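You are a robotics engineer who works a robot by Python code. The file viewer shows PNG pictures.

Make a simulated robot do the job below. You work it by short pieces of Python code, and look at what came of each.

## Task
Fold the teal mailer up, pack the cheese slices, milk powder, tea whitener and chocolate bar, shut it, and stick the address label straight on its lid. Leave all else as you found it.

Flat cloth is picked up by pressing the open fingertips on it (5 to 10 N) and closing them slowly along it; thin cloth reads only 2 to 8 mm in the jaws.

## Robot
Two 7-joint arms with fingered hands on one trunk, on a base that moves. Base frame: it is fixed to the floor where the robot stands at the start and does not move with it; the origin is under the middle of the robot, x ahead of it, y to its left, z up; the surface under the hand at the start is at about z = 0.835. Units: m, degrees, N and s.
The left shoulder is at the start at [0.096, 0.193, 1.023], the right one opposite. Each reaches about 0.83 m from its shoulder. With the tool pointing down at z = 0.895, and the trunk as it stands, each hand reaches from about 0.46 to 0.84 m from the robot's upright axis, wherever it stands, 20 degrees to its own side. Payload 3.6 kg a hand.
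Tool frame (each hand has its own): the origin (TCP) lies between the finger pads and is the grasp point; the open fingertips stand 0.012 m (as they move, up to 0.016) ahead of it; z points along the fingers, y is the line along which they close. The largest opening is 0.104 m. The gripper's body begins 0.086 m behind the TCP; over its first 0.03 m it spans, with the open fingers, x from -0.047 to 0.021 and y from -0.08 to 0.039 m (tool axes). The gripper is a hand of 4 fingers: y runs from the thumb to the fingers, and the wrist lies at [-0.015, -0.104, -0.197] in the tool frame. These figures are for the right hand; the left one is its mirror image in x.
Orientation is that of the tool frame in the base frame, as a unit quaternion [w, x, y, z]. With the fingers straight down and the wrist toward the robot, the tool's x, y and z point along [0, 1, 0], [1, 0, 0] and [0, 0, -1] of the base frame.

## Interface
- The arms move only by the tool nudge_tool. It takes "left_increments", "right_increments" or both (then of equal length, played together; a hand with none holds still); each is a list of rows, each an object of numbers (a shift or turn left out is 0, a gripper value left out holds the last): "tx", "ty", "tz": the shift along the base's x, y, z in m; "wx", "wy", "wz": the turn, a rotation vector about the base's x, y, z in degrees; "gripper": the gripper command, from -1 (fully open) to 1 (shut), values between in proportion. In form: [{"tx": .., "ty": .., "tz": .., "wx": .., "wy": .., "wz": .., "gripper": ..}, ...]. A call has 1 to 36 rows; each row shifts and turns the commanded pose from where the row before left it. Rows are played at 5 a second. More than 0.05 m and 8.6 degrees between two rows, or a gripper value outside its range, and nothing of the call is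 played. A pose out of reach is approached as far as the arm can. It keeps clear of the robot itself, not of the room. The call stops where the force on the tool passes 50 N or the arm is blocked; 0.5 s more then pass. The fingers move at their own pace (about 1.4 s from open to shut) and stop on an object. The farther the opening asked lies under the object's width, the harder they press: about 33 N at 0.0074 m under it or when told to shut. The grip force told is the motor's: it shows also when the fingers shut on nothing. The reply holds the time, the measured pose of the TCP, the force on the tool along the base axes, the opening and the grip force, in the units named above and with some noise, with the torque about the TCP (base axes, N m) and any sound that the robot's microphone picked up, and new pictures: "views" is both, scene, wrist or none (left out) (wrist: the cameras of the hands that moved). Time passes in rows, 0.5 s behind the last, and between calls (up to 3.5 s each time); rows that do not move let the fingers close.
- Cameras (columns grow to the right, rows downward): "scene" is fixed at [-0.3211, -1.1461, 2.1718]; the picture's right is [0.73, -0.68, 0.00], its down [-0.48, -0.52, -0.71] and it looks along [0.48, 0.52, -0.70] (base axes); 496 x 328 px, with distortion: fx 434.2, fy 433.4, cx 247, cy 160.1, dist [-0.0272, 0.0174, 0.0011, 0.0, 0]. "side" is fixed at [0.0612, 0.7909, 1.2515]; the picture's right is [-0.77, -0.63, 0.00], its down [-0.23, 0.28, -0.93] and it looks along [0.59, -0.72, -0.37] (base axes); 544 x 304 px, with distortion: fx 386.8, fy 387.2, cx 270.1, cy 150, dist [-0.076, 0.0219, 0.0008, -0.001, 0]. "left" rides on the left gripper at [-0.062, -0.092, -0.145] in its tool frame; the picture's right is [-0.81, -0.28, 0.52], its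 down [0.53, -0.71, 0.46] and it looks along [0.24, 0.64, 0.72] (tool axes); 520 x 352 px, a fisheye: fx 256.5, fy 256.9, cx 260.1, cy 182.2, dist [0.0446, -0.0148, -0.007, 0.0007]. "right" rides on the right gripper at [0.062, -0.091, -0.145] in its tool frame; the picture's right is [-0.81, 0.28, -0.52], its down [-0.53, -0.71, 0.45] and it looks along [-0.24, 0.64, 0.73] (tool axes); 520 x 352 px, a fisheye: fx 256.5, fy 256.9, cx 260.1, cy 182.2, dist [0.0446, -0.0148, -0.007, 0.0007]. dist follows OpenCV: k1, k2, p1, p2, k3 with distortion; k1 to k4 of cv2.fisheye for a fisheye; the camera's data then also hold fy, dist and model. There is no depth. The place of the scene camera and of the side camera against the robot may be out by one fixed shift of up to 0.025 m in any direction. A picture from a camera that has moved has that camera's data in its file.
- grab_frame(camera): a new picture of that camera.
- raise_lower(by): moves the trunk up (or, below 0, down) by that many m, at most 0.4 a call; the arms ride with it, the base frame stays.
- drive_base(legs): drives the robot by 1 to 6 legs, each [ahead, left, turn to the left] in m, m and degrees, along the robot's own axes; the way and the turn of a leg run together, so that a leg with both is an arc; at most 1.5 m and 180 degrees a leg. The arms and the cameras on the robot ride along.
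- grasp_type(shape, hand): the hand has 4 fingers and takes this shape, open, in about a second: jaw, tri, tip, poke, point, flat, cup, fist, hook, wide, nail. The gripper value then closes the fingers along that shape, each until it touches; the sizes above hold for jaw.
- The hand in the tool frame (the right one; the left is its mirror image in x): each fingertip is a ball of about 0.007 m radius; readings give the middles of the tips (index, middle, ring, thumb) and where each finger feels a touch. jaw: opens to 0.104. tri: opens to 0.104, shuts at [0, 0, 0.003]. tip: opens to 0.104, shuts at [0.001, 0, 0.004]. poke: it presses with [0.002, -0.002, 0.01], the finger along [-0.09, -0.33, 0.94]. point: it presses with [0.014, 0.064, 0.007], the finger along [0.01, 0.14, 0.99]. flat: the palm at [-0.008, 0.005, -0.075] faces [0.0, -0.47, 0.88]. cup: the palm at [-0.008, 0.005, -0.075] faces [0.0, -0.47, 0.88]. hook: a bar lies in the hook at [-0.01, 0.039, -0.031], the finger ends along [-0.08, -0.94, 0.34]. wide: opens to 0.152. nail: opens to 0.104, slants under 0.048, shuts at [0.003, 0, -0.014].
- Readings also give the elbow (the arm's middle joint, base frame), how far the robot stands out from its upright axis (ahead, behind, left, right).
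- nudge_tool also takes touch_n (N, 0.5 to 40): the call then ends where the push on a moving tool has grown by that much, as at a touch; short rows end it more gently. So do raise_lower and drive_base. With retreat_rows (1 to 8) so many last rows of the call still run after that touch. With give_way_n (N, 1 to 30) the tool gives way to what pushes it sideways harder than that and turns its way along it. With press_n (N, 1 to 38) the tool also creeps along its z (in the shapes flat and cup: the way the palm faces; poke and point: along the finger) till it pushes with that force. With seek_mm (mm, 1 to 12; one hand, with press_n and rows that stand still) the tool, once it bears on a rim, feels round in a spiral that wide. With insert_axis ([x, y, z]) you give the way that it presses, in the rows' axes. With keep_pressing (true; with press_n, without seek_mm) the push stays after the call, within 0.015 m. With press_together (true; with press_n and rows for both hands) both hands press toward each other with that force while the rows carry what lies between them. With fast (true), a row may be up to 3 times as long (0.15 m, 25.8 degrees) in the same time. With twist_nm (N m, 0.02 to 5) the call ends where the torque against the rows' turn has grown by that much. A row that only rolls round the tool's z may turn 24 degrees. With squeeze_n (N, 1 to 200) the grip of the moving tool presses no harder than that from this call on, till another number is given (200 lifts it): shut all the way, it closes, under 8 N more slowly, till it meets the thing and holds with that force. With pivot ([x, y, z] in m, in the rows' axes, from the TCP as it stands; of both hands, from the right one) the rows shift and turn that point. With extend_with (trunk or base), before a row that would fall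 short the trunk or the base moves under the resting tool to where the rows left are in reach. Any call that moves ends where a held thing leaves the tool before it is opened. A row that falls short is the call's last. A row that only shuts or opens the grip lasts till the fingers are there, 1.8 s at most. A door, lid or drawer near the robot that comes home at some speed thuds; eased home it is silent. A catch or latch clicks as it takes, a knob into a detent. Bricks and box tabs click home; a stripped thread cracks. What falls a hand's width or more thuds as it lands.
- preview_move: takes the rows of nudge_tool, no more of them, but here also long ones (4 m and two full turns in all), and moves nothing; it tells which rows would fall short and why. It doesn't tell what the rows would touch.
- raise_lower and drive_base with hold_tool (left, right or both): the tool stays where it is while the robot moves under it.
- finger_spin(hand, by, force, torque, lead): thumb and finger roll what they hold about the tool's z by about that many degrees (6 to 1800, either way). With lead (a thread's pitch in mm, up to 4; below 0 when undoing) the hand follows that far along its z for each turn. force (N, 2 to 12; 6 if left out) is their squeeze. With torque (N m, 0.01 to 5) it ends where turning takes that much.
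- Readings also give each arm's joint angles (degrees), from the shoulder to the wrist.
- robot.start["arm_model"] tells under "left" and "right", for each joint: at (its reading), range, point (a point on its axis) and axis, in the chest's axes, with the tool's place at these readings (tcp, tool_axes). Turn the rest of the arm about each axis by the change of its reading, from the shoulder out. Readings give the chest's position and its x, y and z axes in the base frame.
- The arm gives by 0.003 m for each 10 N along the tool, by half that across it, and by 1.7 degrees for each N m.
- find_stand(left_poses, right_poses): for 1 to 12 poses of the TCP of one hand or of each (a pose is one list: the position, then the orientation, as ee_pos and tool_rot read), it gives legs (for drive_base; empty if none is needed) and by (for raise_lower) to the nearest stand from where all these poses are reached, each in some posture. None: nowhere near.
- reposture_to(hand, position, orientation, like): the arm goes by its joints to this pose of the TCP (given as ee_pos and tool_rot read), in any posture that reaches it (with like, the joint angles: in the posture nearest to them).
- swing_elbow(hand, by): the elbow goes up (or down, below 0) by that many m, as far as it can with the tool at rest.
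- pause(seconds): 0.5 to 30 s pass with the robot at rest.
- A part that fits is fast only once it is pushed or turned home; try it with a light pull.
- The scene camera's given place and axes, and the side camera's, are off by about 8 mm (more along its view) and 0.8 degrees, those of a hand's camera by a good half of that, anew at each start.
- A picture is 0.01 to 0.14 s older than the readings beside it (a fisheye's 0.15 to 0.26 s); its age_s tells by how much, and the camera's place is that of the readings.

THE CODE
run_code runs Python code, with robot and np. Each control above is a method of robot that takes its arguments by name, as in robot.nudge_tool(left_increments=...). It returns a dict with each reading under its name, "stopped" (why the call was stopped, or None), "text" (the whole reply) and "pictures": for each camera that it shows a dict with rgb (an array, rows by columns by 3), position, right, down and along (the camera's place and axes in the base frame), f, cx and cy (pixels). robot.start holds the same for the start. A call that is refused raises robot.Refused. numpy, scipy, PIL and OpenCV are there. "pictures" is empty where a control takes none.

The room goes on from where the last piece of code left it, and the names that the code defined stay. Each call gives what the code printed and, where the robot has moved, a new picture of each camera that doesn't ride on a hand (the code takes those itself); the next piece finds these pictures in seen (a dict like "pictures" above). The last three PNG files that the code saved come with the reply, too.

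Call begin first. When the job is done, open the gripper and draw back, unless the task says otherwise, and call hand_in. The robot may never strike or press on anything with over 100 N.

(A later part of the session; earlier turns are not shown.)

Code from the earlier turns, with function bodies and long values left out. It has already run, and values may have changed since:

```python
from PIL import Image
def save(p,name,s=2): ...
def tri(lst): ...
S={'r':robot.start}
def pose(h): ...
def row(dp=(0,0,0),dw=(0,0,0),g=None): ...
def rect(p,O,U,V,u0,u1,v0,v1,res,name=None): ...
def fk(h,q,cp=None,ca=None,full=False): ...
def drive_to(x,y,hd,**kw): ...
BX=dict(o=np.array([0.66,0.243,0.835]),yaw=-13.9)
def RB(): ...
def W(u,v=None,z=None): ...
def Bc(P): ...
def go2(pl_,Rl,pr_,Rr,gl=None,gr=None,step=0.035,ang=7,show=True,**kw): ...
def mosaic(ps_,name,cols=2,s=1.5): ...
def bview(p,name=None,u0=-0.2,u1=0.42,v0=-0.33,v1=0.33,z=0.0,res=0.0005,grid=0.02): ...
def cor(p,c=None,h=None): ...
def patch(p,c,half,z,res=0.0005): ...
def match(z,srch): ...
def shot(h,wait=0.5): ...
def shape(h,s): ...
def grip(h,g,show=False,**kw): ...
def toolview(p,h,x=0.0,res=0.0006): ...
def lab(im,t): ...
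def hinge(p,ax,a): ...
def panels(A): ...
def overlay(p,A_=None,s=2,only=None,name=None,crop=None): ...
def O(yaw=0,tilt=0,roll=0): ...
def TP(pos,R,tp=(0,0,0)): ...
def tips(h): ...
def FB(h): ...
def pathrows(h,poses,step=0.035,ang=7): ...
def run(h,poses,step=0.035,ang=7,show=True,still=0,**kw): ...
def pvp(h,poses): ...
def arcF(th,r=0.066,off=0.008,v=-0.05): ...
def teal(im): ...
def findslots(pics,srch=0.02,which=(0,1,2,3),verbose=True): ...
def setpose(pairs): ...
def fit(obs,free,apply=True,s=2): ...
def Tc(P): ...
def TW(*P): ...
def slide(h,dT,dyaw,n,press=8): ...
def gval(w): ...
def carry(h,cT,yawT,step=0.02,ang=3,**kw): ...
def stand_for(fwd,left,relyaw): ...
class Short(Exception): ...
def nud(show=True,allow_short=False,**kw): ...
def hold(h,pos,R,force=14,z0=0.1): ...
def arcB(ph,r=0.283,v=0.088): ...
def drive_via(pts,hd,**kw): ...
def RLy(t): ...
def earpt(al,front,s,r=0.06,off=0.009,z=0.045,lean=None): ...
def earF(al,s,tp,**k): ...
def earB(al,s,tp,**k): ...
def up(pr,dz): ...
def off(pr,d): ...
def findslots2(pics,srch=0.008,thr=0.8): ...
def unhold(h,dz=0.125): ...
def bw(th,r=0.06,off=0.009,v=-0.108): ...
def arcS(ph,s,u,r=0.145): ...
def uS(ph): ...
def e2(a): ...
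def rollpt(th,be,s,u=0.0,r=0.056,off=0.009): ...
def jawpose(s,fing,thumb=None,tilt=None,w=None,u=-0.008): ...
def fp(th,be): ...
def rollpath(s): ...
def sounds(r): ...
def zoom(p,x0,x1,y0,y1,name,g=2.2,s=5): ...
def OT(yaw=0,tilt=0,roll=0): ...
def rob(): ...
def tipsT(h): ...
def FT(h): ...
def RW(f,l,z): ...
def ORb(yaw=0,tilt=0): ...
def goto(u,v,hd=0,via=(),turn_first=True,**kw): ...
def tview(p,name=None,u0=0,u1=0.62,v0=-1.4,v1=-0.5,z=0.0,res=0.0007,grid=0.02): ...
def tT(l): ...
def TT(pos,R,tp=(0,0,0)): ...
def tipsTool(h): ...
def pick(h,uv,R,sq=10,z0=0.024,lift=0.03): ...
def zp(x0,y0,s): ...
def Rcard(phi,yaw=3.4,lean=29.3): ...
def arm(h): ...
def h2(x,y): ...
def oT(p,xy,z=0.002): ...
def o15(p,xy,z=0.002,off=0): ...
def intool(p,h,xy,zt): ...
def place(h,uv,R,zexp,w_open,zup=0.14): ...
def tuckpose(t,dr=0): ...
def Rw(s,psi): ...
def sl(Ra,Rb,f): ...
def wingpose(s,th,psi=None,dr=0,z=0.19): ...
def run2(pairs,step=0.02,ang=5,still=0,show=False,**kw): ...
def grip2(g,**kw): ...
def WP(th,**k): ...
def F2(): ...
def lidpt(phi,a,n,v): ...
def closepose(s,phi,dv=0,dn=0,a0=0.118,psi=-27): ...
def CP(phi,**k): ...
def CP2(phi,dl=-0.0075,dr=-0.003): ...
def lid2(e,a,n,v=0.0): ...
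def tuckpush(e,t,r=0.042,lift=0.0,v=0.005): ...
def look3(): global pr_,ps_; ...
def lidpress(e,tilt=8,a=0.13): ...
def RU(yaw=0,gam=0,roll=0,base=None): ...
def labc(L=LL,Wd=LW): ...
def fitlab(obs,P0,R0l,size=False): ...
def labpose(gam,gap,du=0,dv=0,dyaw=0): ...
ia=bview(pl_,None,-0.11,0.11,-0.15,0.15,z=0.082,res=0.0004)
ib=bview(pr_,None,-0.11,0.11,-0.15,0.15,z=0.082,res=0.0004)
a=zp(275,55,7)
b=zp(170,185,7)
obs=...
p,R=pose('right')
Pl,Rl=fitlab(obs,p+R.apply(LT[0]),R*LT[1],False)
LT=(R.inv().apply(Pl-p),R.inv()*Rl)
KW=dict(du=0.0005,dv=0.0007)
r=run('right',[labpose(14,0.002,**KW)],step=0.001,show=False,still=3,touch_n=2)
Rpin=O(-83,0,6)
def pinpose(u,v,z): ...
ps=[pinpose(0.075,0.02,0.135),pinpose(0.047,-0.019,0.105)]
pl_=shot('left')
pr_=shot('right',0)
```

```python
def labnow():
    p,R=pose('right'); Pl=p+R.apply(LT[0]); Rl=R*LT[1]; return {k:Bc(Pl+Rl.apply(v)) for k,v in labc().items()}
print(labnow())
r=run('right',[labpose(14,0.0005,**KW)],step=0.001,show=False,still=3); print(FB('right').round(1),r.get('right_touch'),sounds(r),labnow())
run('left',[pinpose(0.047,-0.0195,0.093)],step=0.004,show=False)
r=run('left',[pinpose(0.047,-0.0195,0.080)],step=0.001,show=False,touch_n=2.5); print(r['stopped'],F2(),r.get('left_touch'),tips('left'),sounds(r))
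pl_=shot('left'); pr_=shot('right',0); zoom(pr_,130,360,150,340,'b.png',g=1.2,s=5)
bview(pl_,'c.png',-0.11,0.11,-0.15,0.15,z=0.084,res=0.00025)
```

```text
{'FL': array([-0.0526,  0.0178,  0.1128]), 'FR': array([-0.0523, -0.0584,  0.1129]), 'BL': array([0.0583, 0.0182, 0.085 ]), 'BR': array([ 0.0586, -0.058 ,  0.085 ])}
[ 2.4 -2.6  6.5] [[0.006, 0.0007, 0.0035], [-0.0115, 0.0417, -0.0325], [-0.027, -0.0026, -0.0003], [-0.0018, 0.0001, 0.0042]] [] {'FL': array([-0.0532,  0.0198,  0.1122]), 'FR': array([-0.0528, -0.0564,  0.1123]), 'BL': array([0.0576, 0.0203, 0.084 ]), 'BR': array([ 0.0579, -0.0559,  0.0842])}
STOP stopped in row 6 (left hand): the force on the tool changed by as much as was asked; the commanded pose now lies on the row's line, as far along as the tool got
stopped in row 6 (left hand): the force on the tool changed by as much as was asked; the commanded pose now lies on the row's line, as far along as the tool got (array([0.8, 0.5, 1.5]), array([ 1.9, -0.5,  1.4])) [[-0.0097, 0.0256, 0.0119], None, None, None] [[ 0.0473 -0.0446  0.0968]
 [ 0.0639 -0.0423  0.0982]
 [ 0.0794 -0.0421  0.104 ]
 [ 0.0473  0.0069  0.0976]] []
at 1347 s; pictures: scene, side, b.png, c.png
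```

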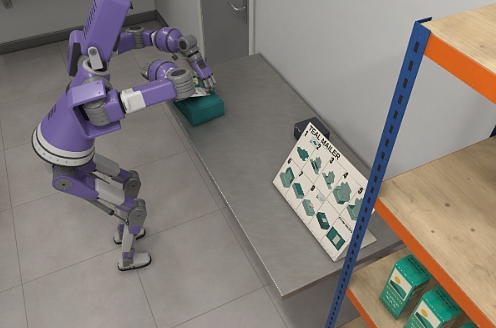

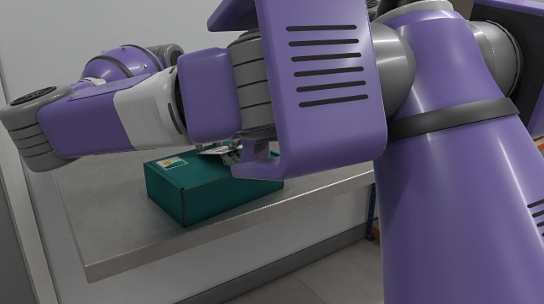

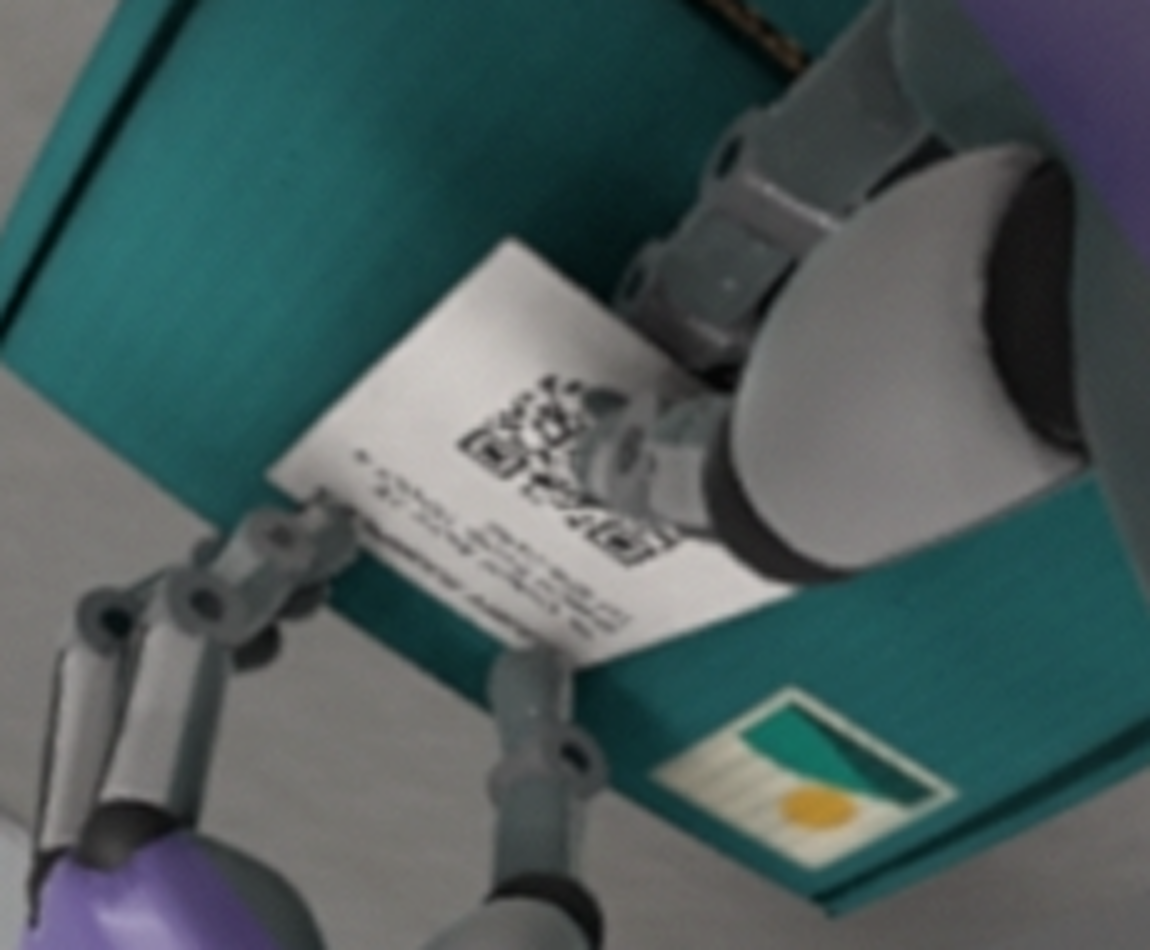

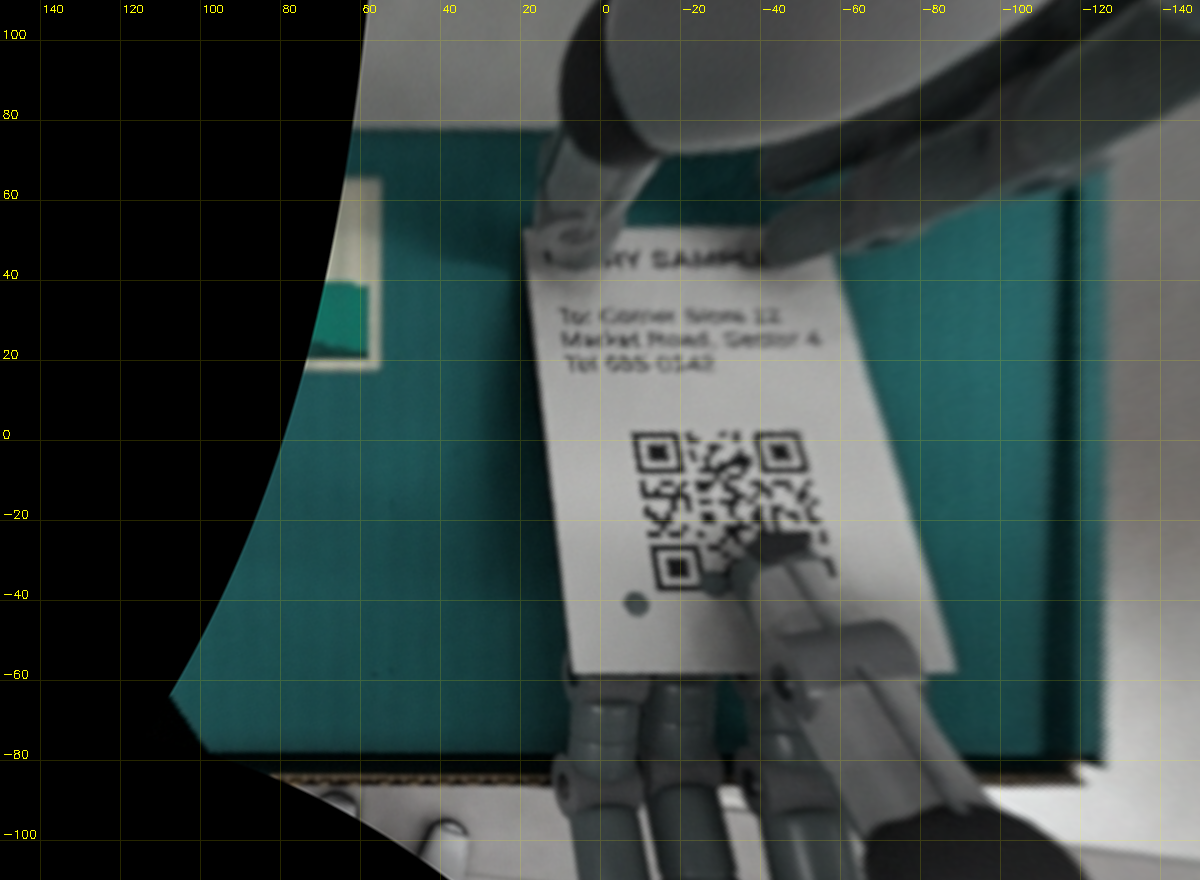

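```python
print(Bc(pl_['position']),Bc(pr_['position']))
zoom(pl_,245,455,95,305,'a.png',g=1.1,s=5)
```

```text
[-0.0383  0.0643  0.2355] [-0.151  -0.0806  0.2584]
at 1347 s; pictures: a.png
```

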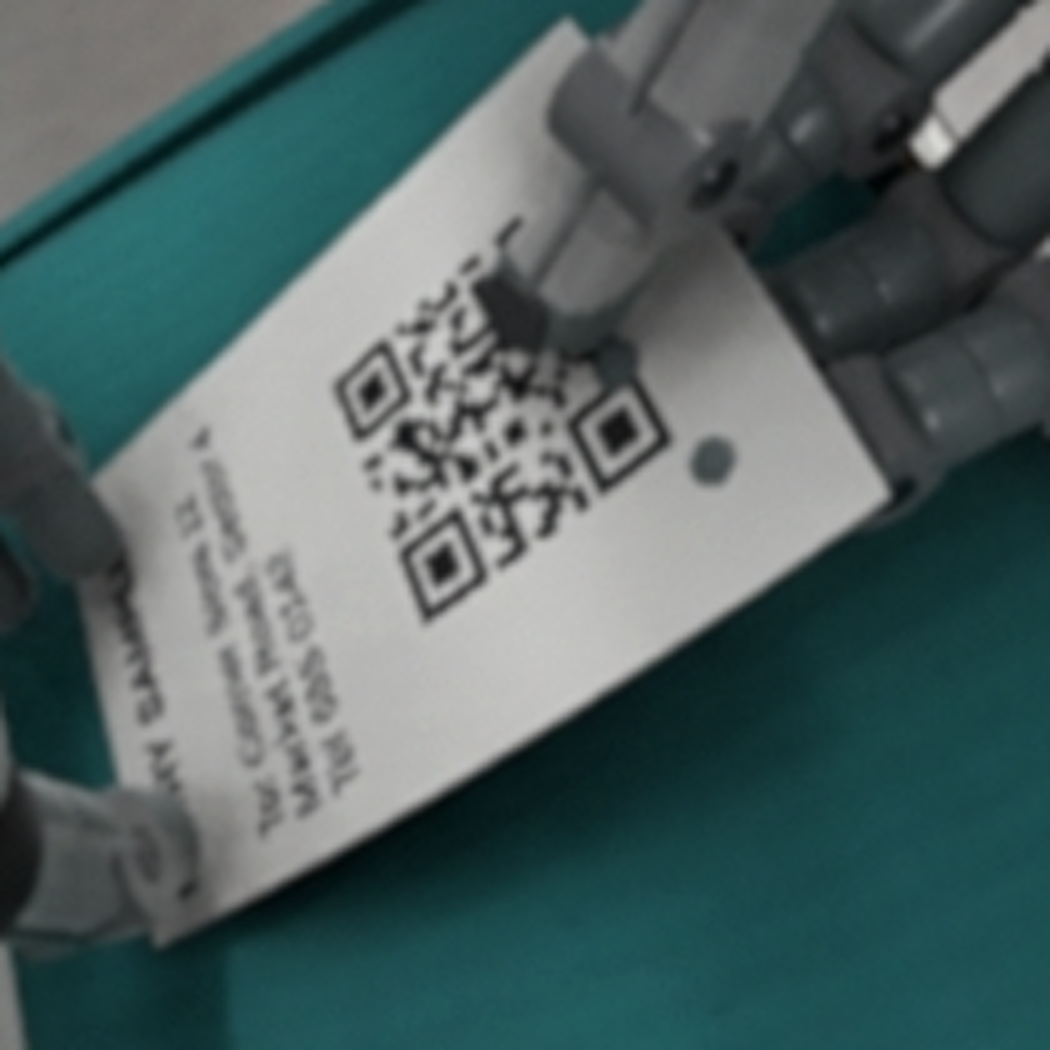

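```python
a=zp(245,95,5); b=zp(130,150,5)
obsL=[(pl_,'BL',a(158,948)),(pl_,'FL',a(892,497)),(pl_,'FR',a(566,14)),(pl_,('BR','FR'),a(100,470)),(pl_,('BR','BL'),a(90,660)),(pl_,('BL','FL'),a(550,712))]
obsR=[(pr_,'FR',b(511,236)),(pr_,'BR',b(264,472)),(pr_,('BL','FL'),b(770,597)),(pr_,('BL','FL'),b(590,666)),(pr_,('BL','BR'),b(450,595)),(pr_,('FR','FL'),b(670,348))]
p,R=pose('right')
for o in (obsL,obsR,obsL+obsR):
    Pl,Rl=fitlab(o,p+R.apply(LT[0]),R*LT[1],False)
    print('centre',Bc(Pl),(RB().inv()*Rl).as_euler('ZYX',degrees=True).round(2),{k:Bc(Pl+Rl.apply(v)).tolist() for k,v in labc().items()})
```

```text
res [-0.5 -0.6 -0.4 -0.7 -0.1  0.1  0.2  0.3 -1.6] []
centre [ 0.0006 -0.0203  0.0973] [ 0.1  16.99 -0.68] {'FL': [-0.054280335268680695, 0.017679152578952657, 0.11355011502699497], 'FR': [-0.053880176777704215, -0.058514817131307725, 0.11442123670278115], 'BL': [0.05503252273464099, 0.01787145551659801, 0.0801562219516766], 'BR': [0.055432681225617474, -0.0583225141936624, 0.08102734362746278]}
res [ 0.  -0.4  0.3  0.5 -0.5  0.9  0.2 -0.2] []
centre [-0.0019 -0.0227  0.1048] [ 0.31 17.66 -1.57] {'FL': [-0.0569093897941868, 0.015056627832143331, 0.12117164002663616], 'FR': [-0.05586368168575954, -0.0611102192265373, 0.12316108811379978], 'BL': [0.05200208223377419, 0.015646165916577935, 0.08649551415378698], 'BR': [0.05304779034220145, -0.06052068114210273, 0.0884849622409506]}
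res [-1.5  0.4 -1.3 -1.2 -2.6 -1.1  1.5 -1.5 -1.3  3.4 -0.1  3.4  0.2  0.6  1.5 -1.6  1.4] []
centre [ 0.0013 -0.0199  0.099 ] [ 0.38 17.21 -1.28] {'FL': [-0.053827141702039984, 0.0178419610968488, 0.11507547416025354], 'FR': [-0.0528126220925755, -0.058333959753644145, 0.11670023030855581], 'BL': [0.055354645271556965, 0.01857486821292329, 0.08126289897865435], 'BR': [0.05636916488102146, -0.057601052637569684, 0.08288765512695662]}
at 1347 s; pictures: none, as the robot has not moved
```

```python
r=nud(show=False,left_increments=[row()]*5,press_n=4,keep_pressing=True); print(F2(),r.get('left_touch'),tips('left')[:,2],sounds(r))
r=nud(show=False,right_increments=[row((0,0,0.003),g=gval(0.006)),row((0,0,0.003),g=gval(0.012)),row()]); print(F2(),S['right_grip_width'],r.get('right_touch'),sounds(r))
pl_=shot('left',0); bview(pl_,'a.png',-0.11,0.11,-0.15,0.15,z=0.083,res=0.0004)
p,R=pose('right'); b_=Bc(p)
r=run('right',[(W(b_+[-0.035,0,0.001]),R)],step=0.002,show=False,still=3); print(F2(),r.get('right_touch'),r.get('left_touch'),tips('left')[:,2],sounds(r))
pl_=shot('left',0); pr_=shot('right',0); zoom(pr_,130,360,150,340,'b.png',g=1.2,s=5)
bview(pl_,'c.png',-0.11,0.11,-0.15,0.15,z=0.083,res=0.00025)
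```

```text
(array([ 1.3, -0.5,  4.3]), array([ 0.3, -0. ,  2.5])) [[-0.0101, 0.0244, 0.0119], None, None, None] [0.0962 0.0973 0.1033 0.0966] []
(array([0.8, 0.8, 4.3]), array([1.5, 1.2, 2.6])) 0.01 [None, [-0.0113, 0.0491, -0.0308], None, None] []
(array([-0.7, -0.2,  3.7]), array([ 0. ,  0.3, -0.6])) None [[-0.0099, 0.0264, 0.0119], None, None, None] [0.0926 0.0945 0.1004 0.0936] []
at 1353 s; pictures: scene, side, a.png, b.png, c.png
```

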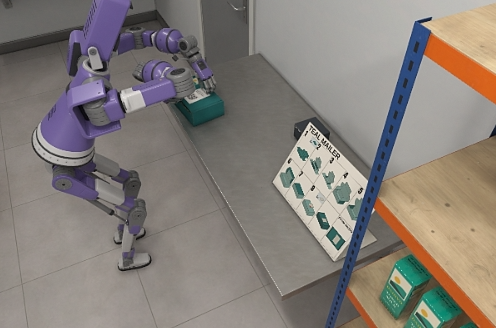

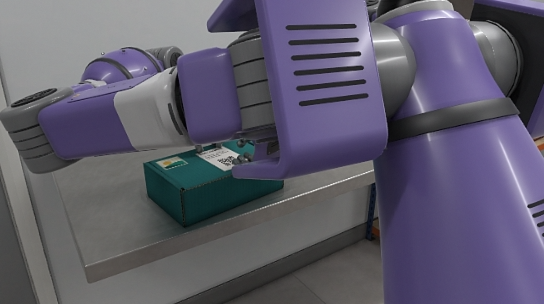

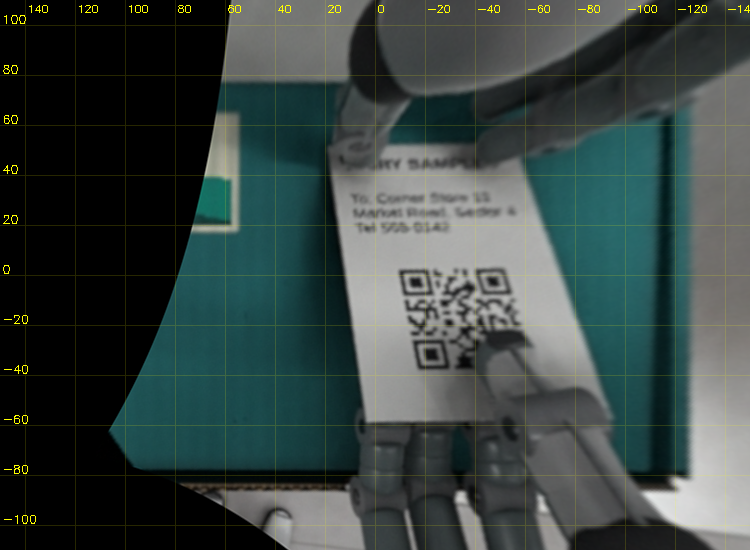

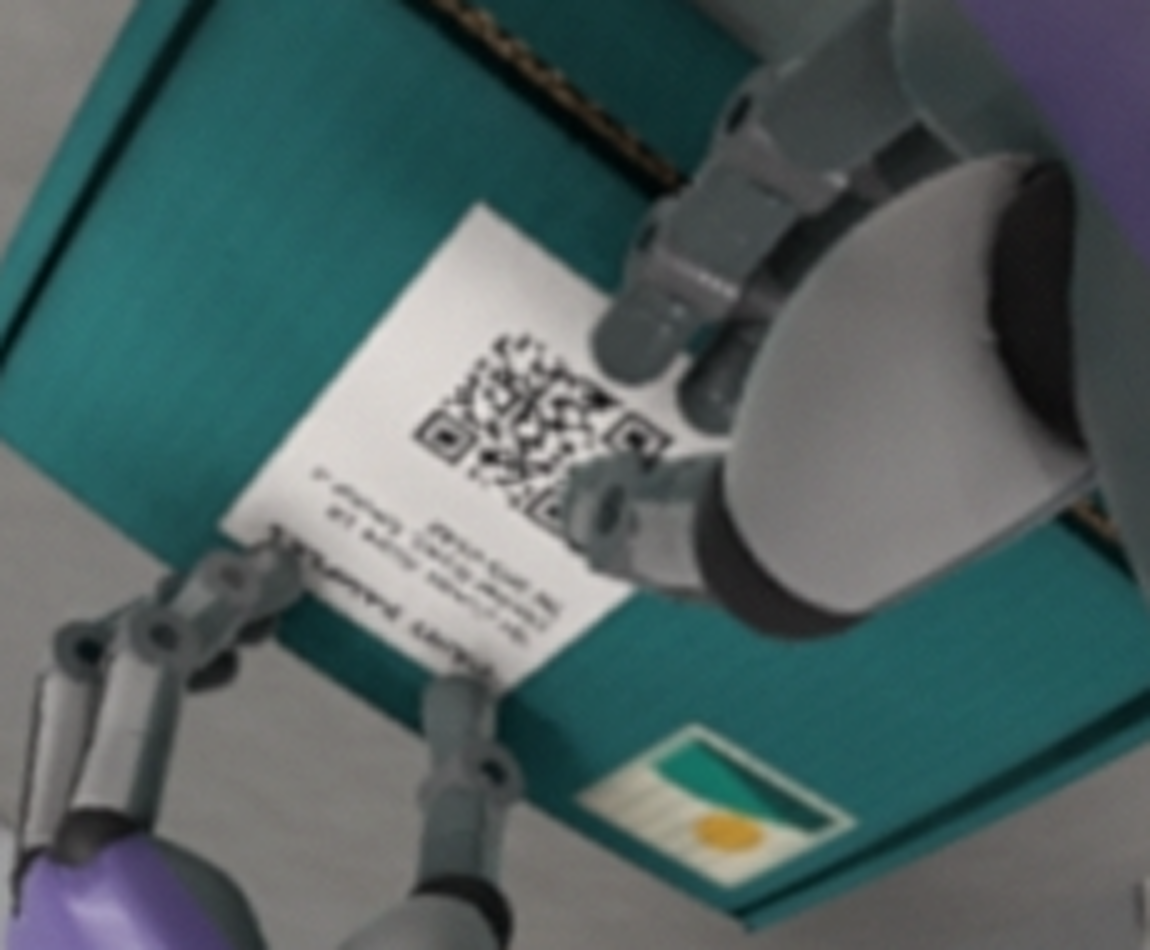

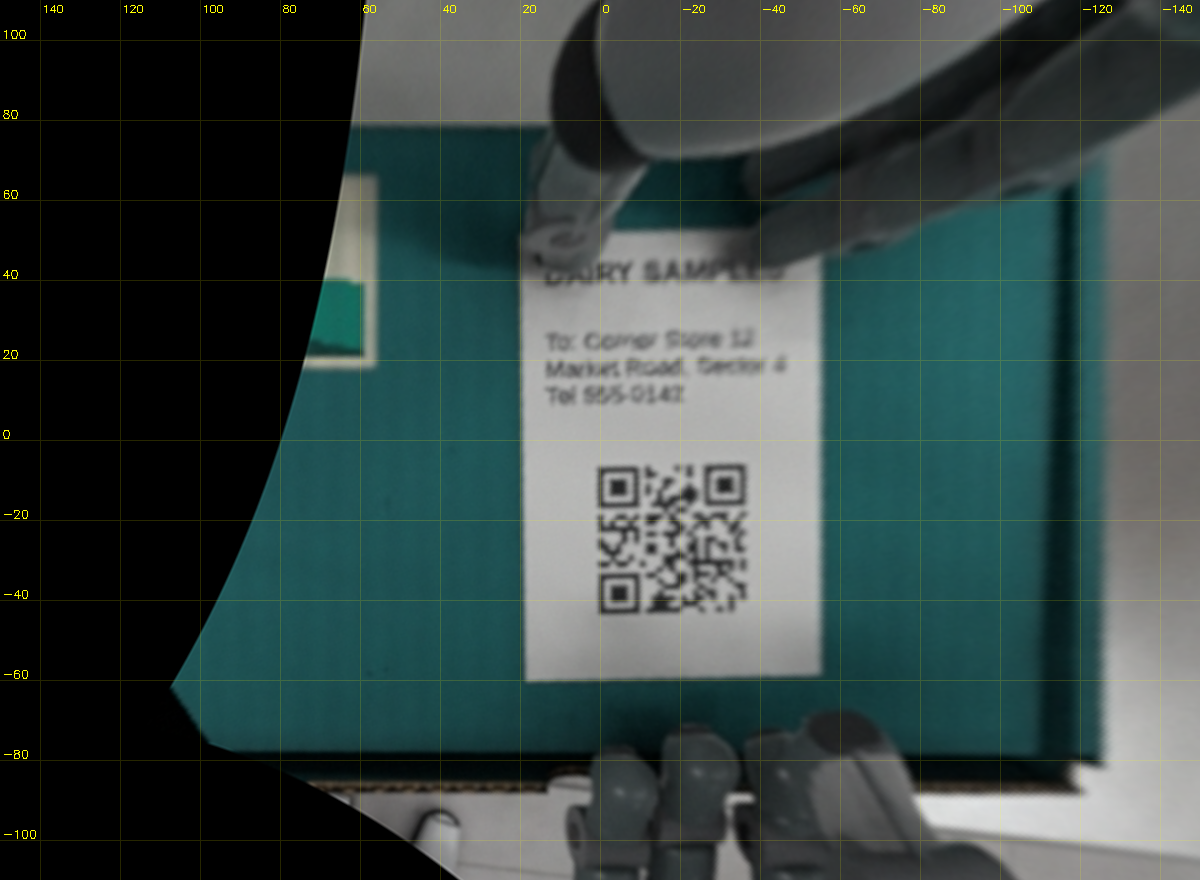

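```python
p,R=pose('right'); b_=Bc(p)
run('right',[(W(b_+[-0.02,-0.02,0.03]),R),(W(-0.07,-0.22,0.17),R)],step=0.015,show=False)
r=nud(show=False,left_increments=[row()]*8,press_n=10); print(FB('left').round(1),r.get('left_touch'),tips('left')[:,2],sounds(r))
Rpin=O(-83,0.8,9)
def presson(u,v,f=10,n=7):
    b=Bc(pose('left')[0])
    run('left',[(W(b+[0,0,0.008]),pose('left')[1]),pinpose(u,v,0.092)],step=0.008,show=False)
    r=run('left',[pinpose(u,v,0.076)],step=0.0015,show=False,touch_n=2.5)
    r=nud(show=False,left_increments=[row()]*n,press_n=f); print((u,v),FB('left').round(1),[x is not None for x in r.get('left_touch',[])],tips('left')[[0,3]].round(4).tolist(),sounds(r))
presson(-0.004,-0.019)
b=Bc(pose('left')[0]); run('left',[(W(b+[0,0,0.012]),pose('left')[1]),pinpose(0.06,0.02,0.13)],step=0.012,show=False)
pl_=shot('left'); bview(pl_,'c.png',-0.11,0.11,-0.15,0.15,z=0.082,res=0.00025); save(pl_,'a.png')
```

```text
[-0.2  0.6 10.9] [[-0.0099, 0.0256, 0.0115], None, None, [-0.0033, -0.0289, 0.0121]] [0.092  0.0944 0.1003 0.0932] []
STOP stopped in row 3 (left hand): the force on the tool changed by as much as was asked; the commanded pose now lies on the row's line, as far along as the tool got
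(-0.004, -0.019) [-2.5  1.  12.8] [True, False, False, True] [[-0.0043, -0.0425, 0.0907], [-0.0045, 0.0092, 0.0926]] []
at 1367 s; pictures: scene, side, c.png, a.png
```

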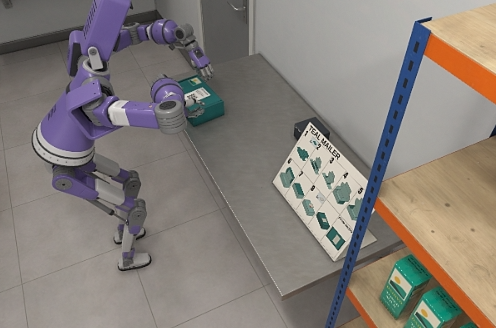

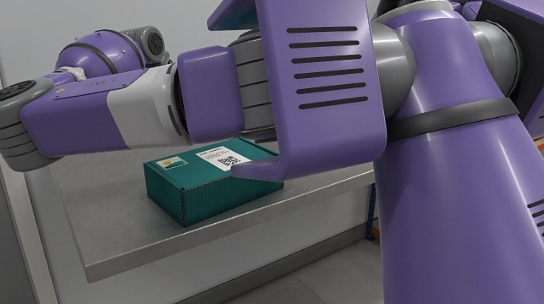

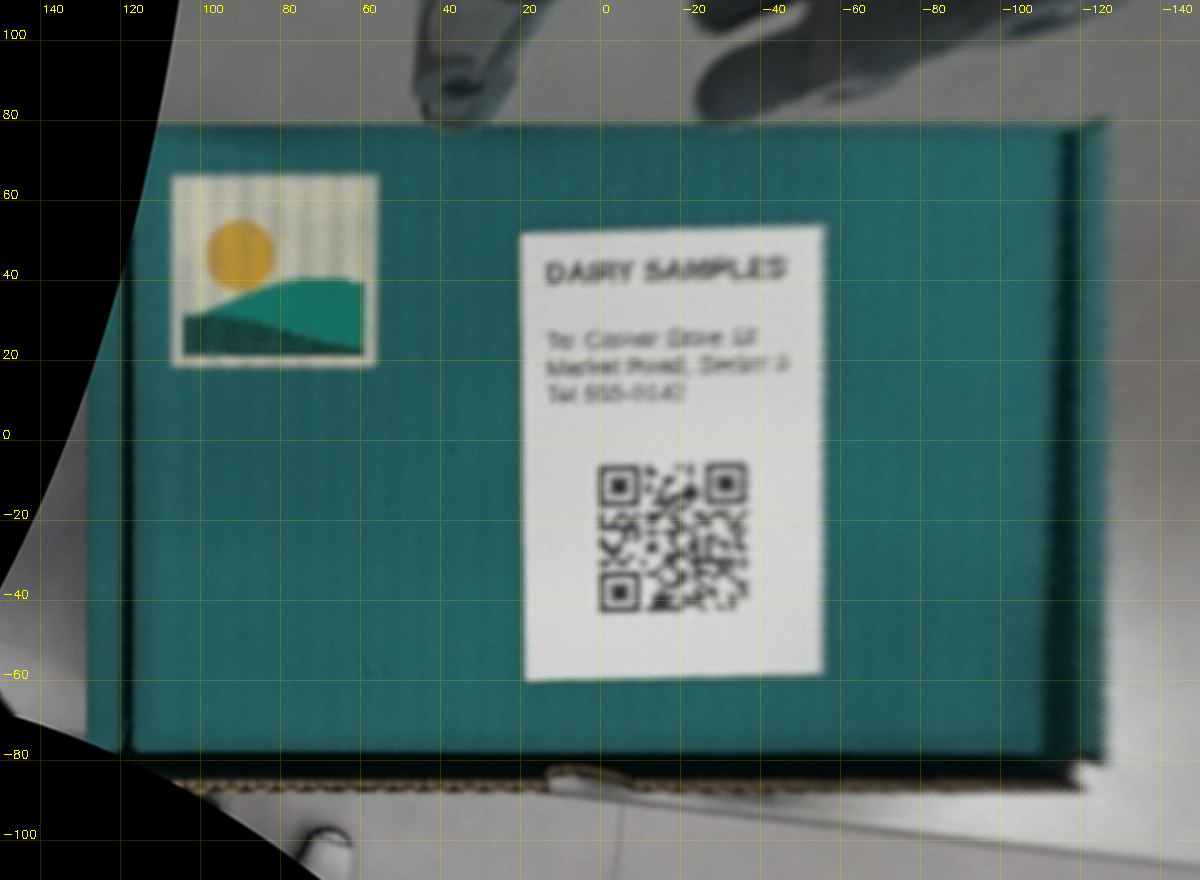

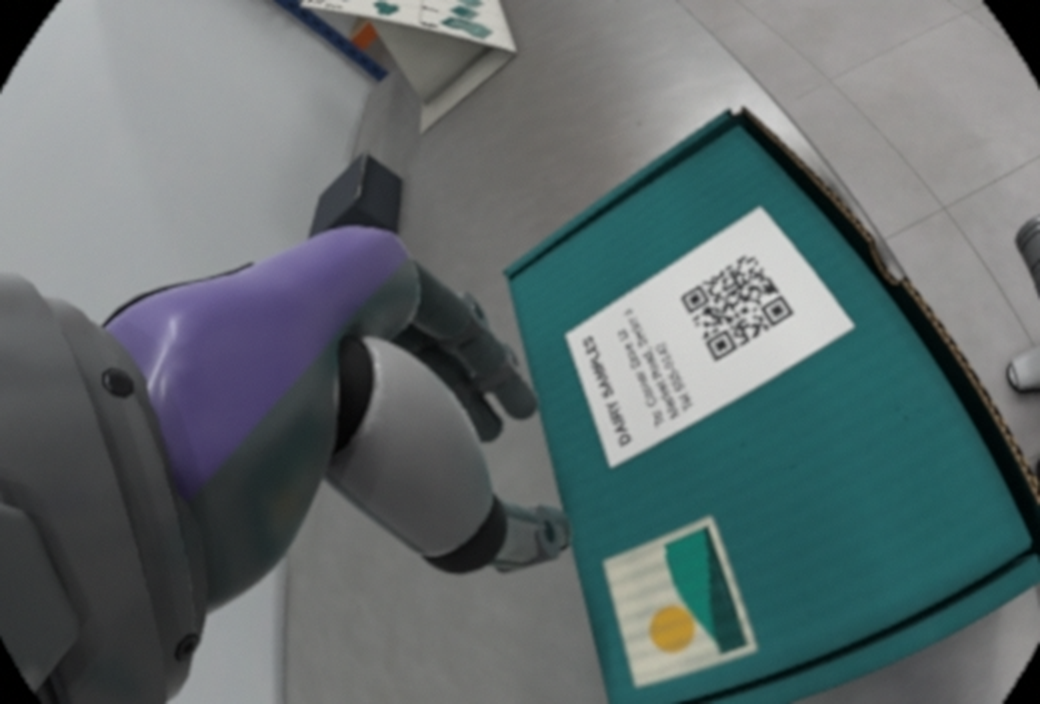

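```python
print(S['left_joint angles'])
ok=pvp('left',[pinpose(0.0,-0.018,0.095),pinpose(-0.052,-0.018,0.09),pinpose(-0.052,-0.018,0.08),pinpose(0.046,-0.018,0.08)])
if ok:
    grip('left',gval(0.046))
    run('left',[pinpose(0.0,-0.018,0.10)],step=0.015,show=False)
    for u in (-0.052,-0.028,0.022,0.045): presson(u,-0.018,10,6)
    print(S['left_joint angles'])
    b=Bc(pose('left')[0]); run('left',[(W(b+[0,0,0.012]),pose('left')[1]),pinpose(0.06,0.02,0.13)],step=0.012,show=False)
pl_=shot('left'); bview(pl_,'c.png',-0.11,0.11,-0.15,0.15,z=0.082,res=0.00025)
```

```text
[97.4, 54.6, -61.5, 102.7, -90.5, 66.4, 151.4]
left every row is in reach
STOP stopped in row 7 (left hand): the force on the tool changed by as much as was asked; the commanded pose now lies on the row's line, as far along as the tool got
(-0.052, -0.018) [ 0.1  1.6 11.3] [True, False, False, True] [[-0.0515, -0.0479, 0.0908], [-0.0528, 0.0114, 0.0909]] []
STOP stopped in row 5 (left hand): the force on the tool changed by as much as was asked; the commanded pose now lies on the row's line, as far along as the tool got
(-0.028, -0.018) [-1.7  0.2 10.9] [True, False, False, True] [[-0.0262, -0.0478, 0.0896], [-0.0281, 0.0122, 0.0916]] []
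STOP stopped in row 3 (left hand): the force on the tool changed by as much as was asked; the commanded pose now lies on the row's line, as far along as the tool got
(0.022, -0.018) [-2.   0.4  9.1] [True, False, False, True] [[0.0222, -0.0481, 0.0915], [0.0208, 0.0134, 0.0926]] []
STOP stopped in row 3 (left hand): the force on the tool changed by as much as was asked; the commanded pose now lies on the row's line, as far along as the tool got
(0.045, -0.018) [-1.6  0.4 11.6] [True, False, False, True] [[0.046, -0.0485, 0.0915], [0.0451, 0.0133, 0.0937]] []
[82.3, 45.7, -48.6, 105.2, -104.2, 70.3, 155.1]
at 1391 s; pictures: scene, side, c.png
```

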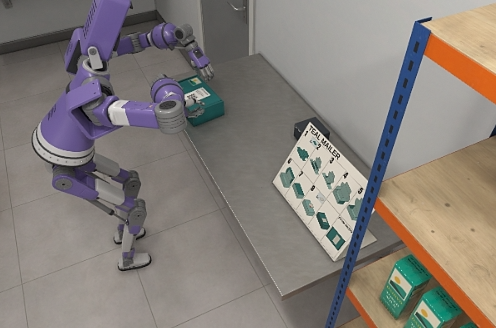

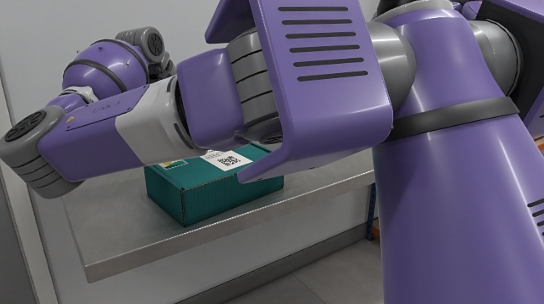

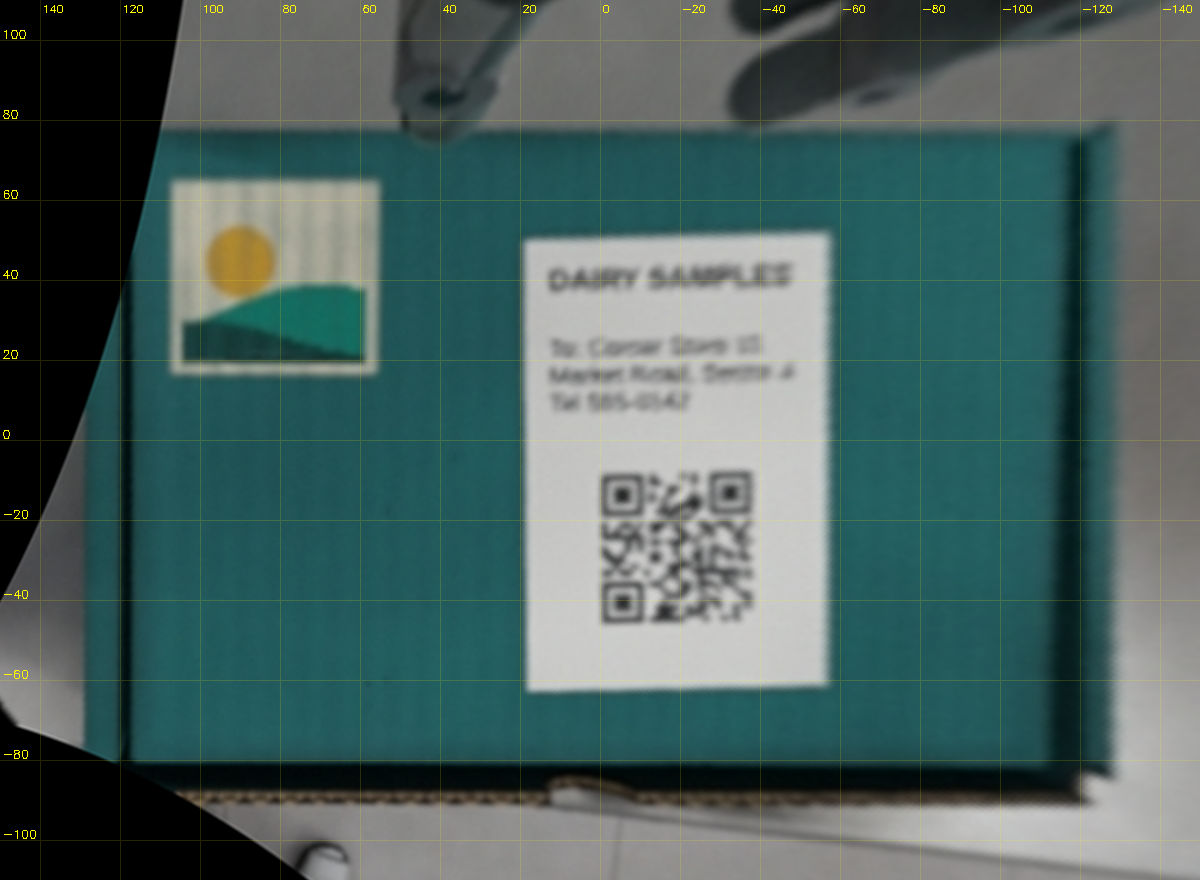

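```python
for w in (0.012,):
    grip('left',gval(w))
    run('left',[pinpose(0.0,-0.019,0.10)],step=0.015,show=False)
    presson(-0.054,-0.019,5,4)
    d=RB().apply([0.005,0,0])
    for k in range(2):
        r=nud(show=False,left_increments=[row(d)]*10,press_n=5); print(FB('left').round(1),[x is not None for x in r.get('left_touch',[])],tips('left')[[0,3]].round(4).tolist(),sounds(r))
b=Bc(pose('left')[0]); run('left',[(W(b+[0,0,0.012]),pose('left')[1]),pinpose(0.06,0.02,0.13)],step=0.012,show=False)
pl_=shot('left'); bview(pl_,'c.png',-0.11,0.11,-0.15,0.15,z=0.082,res=0.00025)
```

```text
STOP stopped in row 8 (left hand): the force on the tool changed by as much as was asked; the commanded pose now lies on the row's line, as far along as the tool got
(-0.054, -0.019) [-0.8 -1.   4.3] [True, False, False, True] [[-0.055, -0.0337, 0.0898], [-0.053, -0.0061, 0.0912]] []
[-1.9  0.4  4.6] [True, False, False, False] [[-0.0055, -0.0337, 0.0911], [-0.0036, -0.0055, 0.0931]] []
[-0.7  0.5  1.9] [True, False, False, False] [[0.0431, -0.0334, 0.0927], [0.0454, -0.006, 0.0934]] []
at 1407 s; pictures: scene, side, c.png
```

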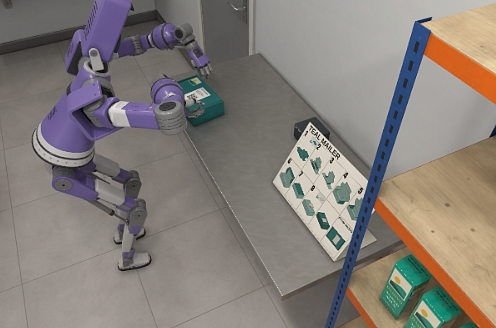

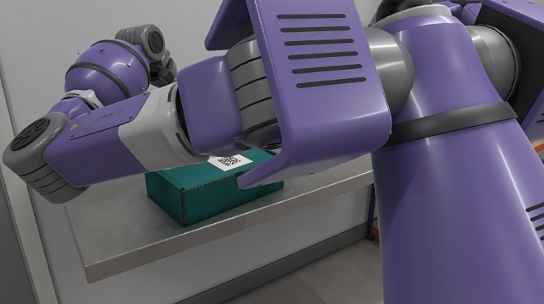

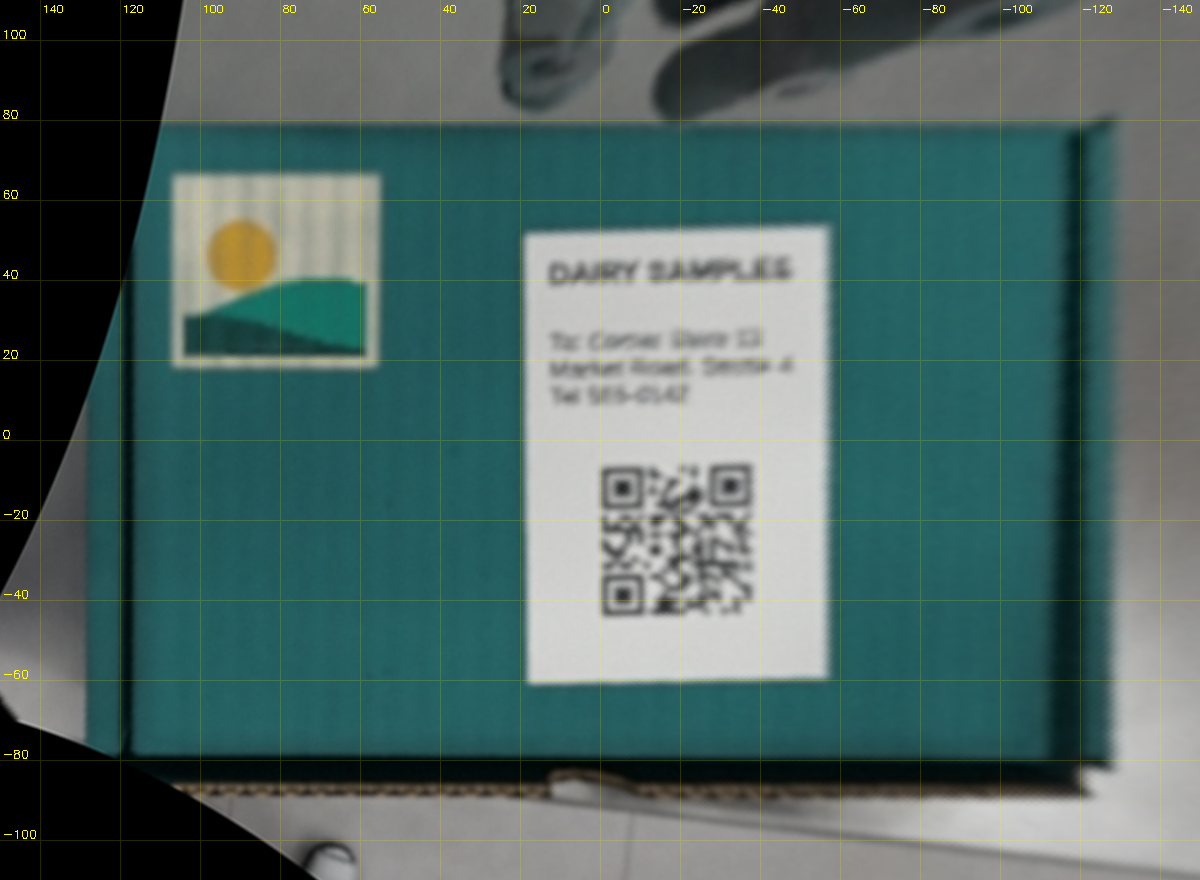

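```python
grip('right',1)
Rf=RU(0,15,0,base=BX['yaw'])
def fp(u,v=-0.04,z=0.066): return (TP((u,v,z),Rf,(0,0,0.004)),Rf)
ps=[(W(-0.11,-0.16,0.13),Rf),fp(-0.125,-0.06,0.08),fp(-0.108)]
ok=pvp('right',ps+[fp(-0.088)])
run('left',[pinpose(0.0,-0.019,0.10)],step=0.015,show=False)
presson(-0.003,-0.019,10,4)
r=nud(show=False,left_increments=[row()]*10,press_n=15,keep_pressing=True); print(FB('left').round(1),sounds(r))
if ok:
    run('right',ps,step=0.012,show=False)
    for u in (-0.098,-0.095,-0.092,-0.090):
        r=run('right',[fp(u)],step=0.001,show=False,still=3); print(u,F2(),tips('right')[:,0],[x is not None for x in r.get('right_touch',[])],sounds(r))
        if FB('right')[0]<-6: break
    run('right',[fp(-0.10)],step=0.001,show=False); run('right',[fp(-0.125,-0.06,0.08),(W(-0.11,-0.2,0.15),Rf)],step=0.012,show=False)
b=Bc(pose('left')[0]); run('left',[(W(b+[0,0,0.012]),pose('left')[1]),pinpose(0.06,0.02,0.13)],step=0.008,show=False)
pl_=shot('left'); bview(pl_,'c.png',-0.11,0.11,-0.15,0.15,z=0.082,res=0.00025)
```

```text
right right hand would fall short: row 1, 2 (row 1: joint 4 at its end (1 is at the shoulder); short by 0.062 m and 6.0 degrees; another posture of the arm reaches the last pose; with extend_with the robot looks for a place from which the rows are in reach)
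STOP stopped in row 7 (left hand): the force on the tool changed by as much as was asked; the commanded pose now lies on the row's line, as far along as the tool got
(-0.003, -0.019) [-0.8  0.4  9.8] [True, False, False, True] [[-0.0034, -0.0317, 0.0914], [-0.0011, -0.0052, 0.0923]] []
[-1.6 -0.3 15.4] []
at 1420 s; pictures: scene, side, c.png
```

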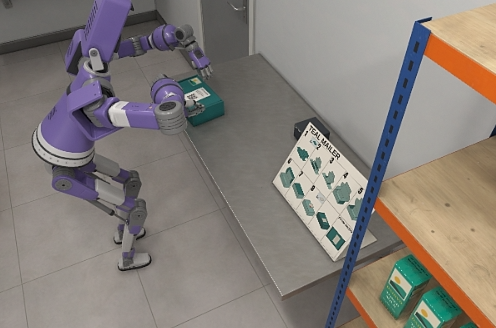

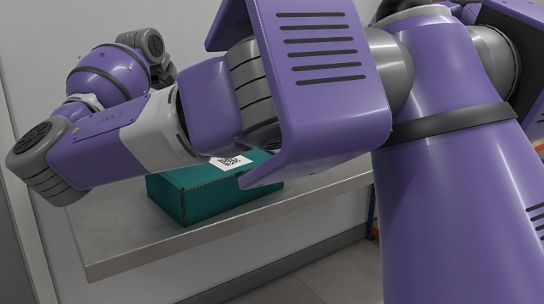

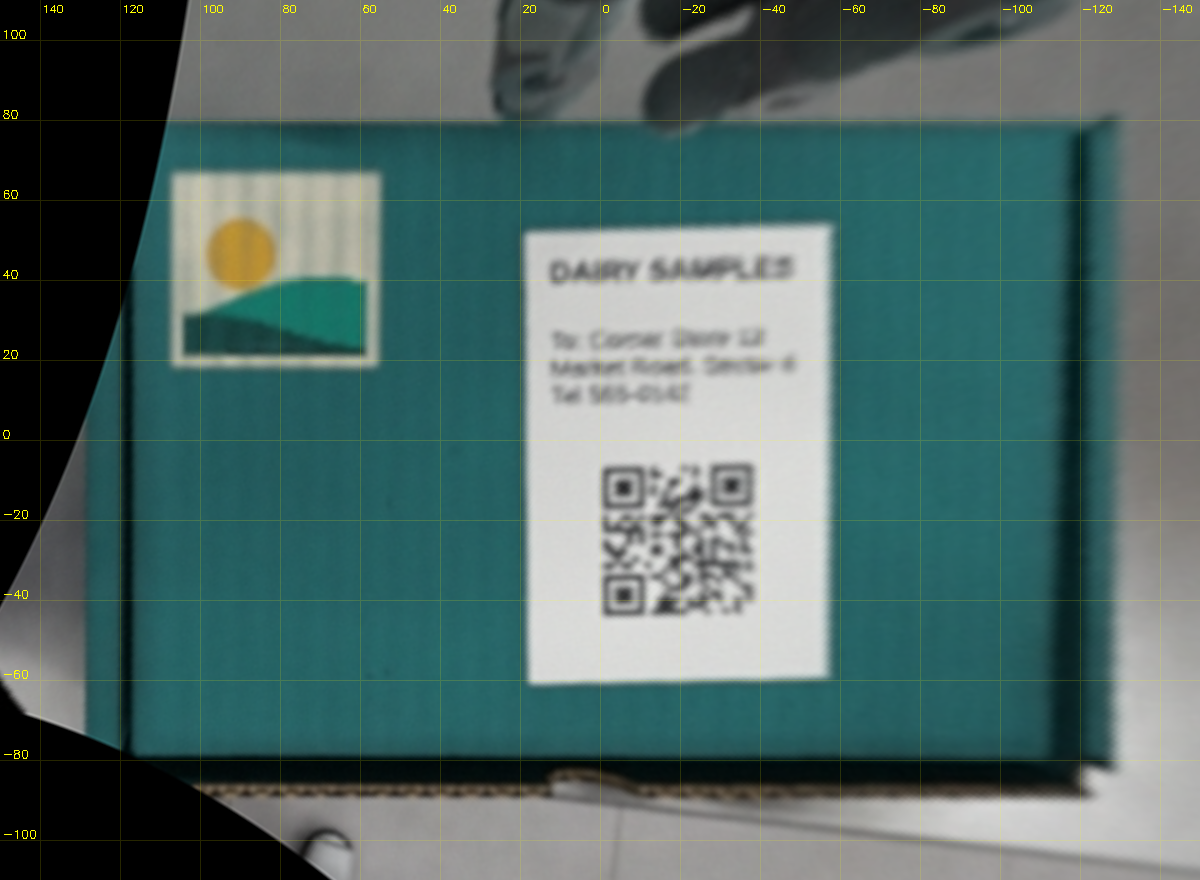

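```python
print(Bc(pose('right')[0]),S['right_joint angles'])
ps=[(W(-0.06,-0.10,0.16),Rf),(W(-0.09,0.0,0.13),Rf),fp(-0.115,0.025,0.10),fp(-0.108,0.025)]
ok=pvp('right',ps+[fp(-0.088,0.025)])
if ok:
    run('left',[pinpose(0.03,-0.0,0.10)],step=0.015,show=False)
    presson(0.03,-0.019,10,4)
    r=nud(show=False,left_increments=[row()]*5,press_n=14,keep_pressing=True); print(FB('left').round(1))
    run('right',ps,step=0.012,show=False)
    for u in (-0.098,-0.095,-0.092,-0.090):
        r=run('right',[fp(u,0.025)],step=0.001,show=False,still=3); print(u,F2(),tips('right')[:,0],[x is not None for x in r.get('right_touch',[])],sounds(r))
        if FB('right')[0]<-6: break
    run('right',[fp(-0.10,0.025)],step=0.001,show=False); run('right',[fp(-0.112,0.025,0.075),ps[2],ps[1],ps[0]],step=0.012,show=False)
    b=Bc(pose('left')[0]); run('left',[(W(b+[0,0,0.012]),pose('left')[1]),pinpose(0.06,0.02,0.13)],step=0.008,show=False)
    run('right',[(W(-0.05,-0.2,0.17),Rf)],step=0.015,show=False)
pl_=shot('left'); bview(pl_,'c.png',-0.11,0.11,-0.15,0.15,z=0.082,res=0.00025)
```

```text
[-0.0705 -0.2195  0.1703] [136.5, 45.9, -106.9, 141.6, 59.4, -78.1, -97.7]
right every row is in reach
STOP stopped in row 7 (left hand): the force on the tool changed by as much as was asked; the commanded pose now lies on the row's line, as far along as the tool got
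(0.03, -0.019) [-0.3 -0.6 10.4] [True, False, False, False] [[0.0283, -0.0315, 0.091], [0.0318, -0.0065, 0.0923]] []
[-3.2  1.8 14.1]
-0.098 (array([-1.7,  2.4, 14.2]), array([-0.5,  0.4, -0.1])) [-0.0972 -0.0972 -0.1014 -0.0972] [] []
-0.095 (array([-1.5,  0.6, 12.8]), array([-1.4, -0.9, -0.5])) [-0.0965 -0.0972 -0.1008 -0.0969] [] []
-0.092 (array([ 0.3,  1.9, 14.7]), array([-2.5,  1.1,  0.9])) [-0.0948 -0.0955 -0.099  -0.0952] [] []
-0.09 (array([ 0.3,  1.4, 13.7]), array([-5.9, -1.4,  1.5])) [-0.0911 -0.0918 -0.0953 -0.0914] [] []
at 1454 s; pictures: scene, side, c.png
```

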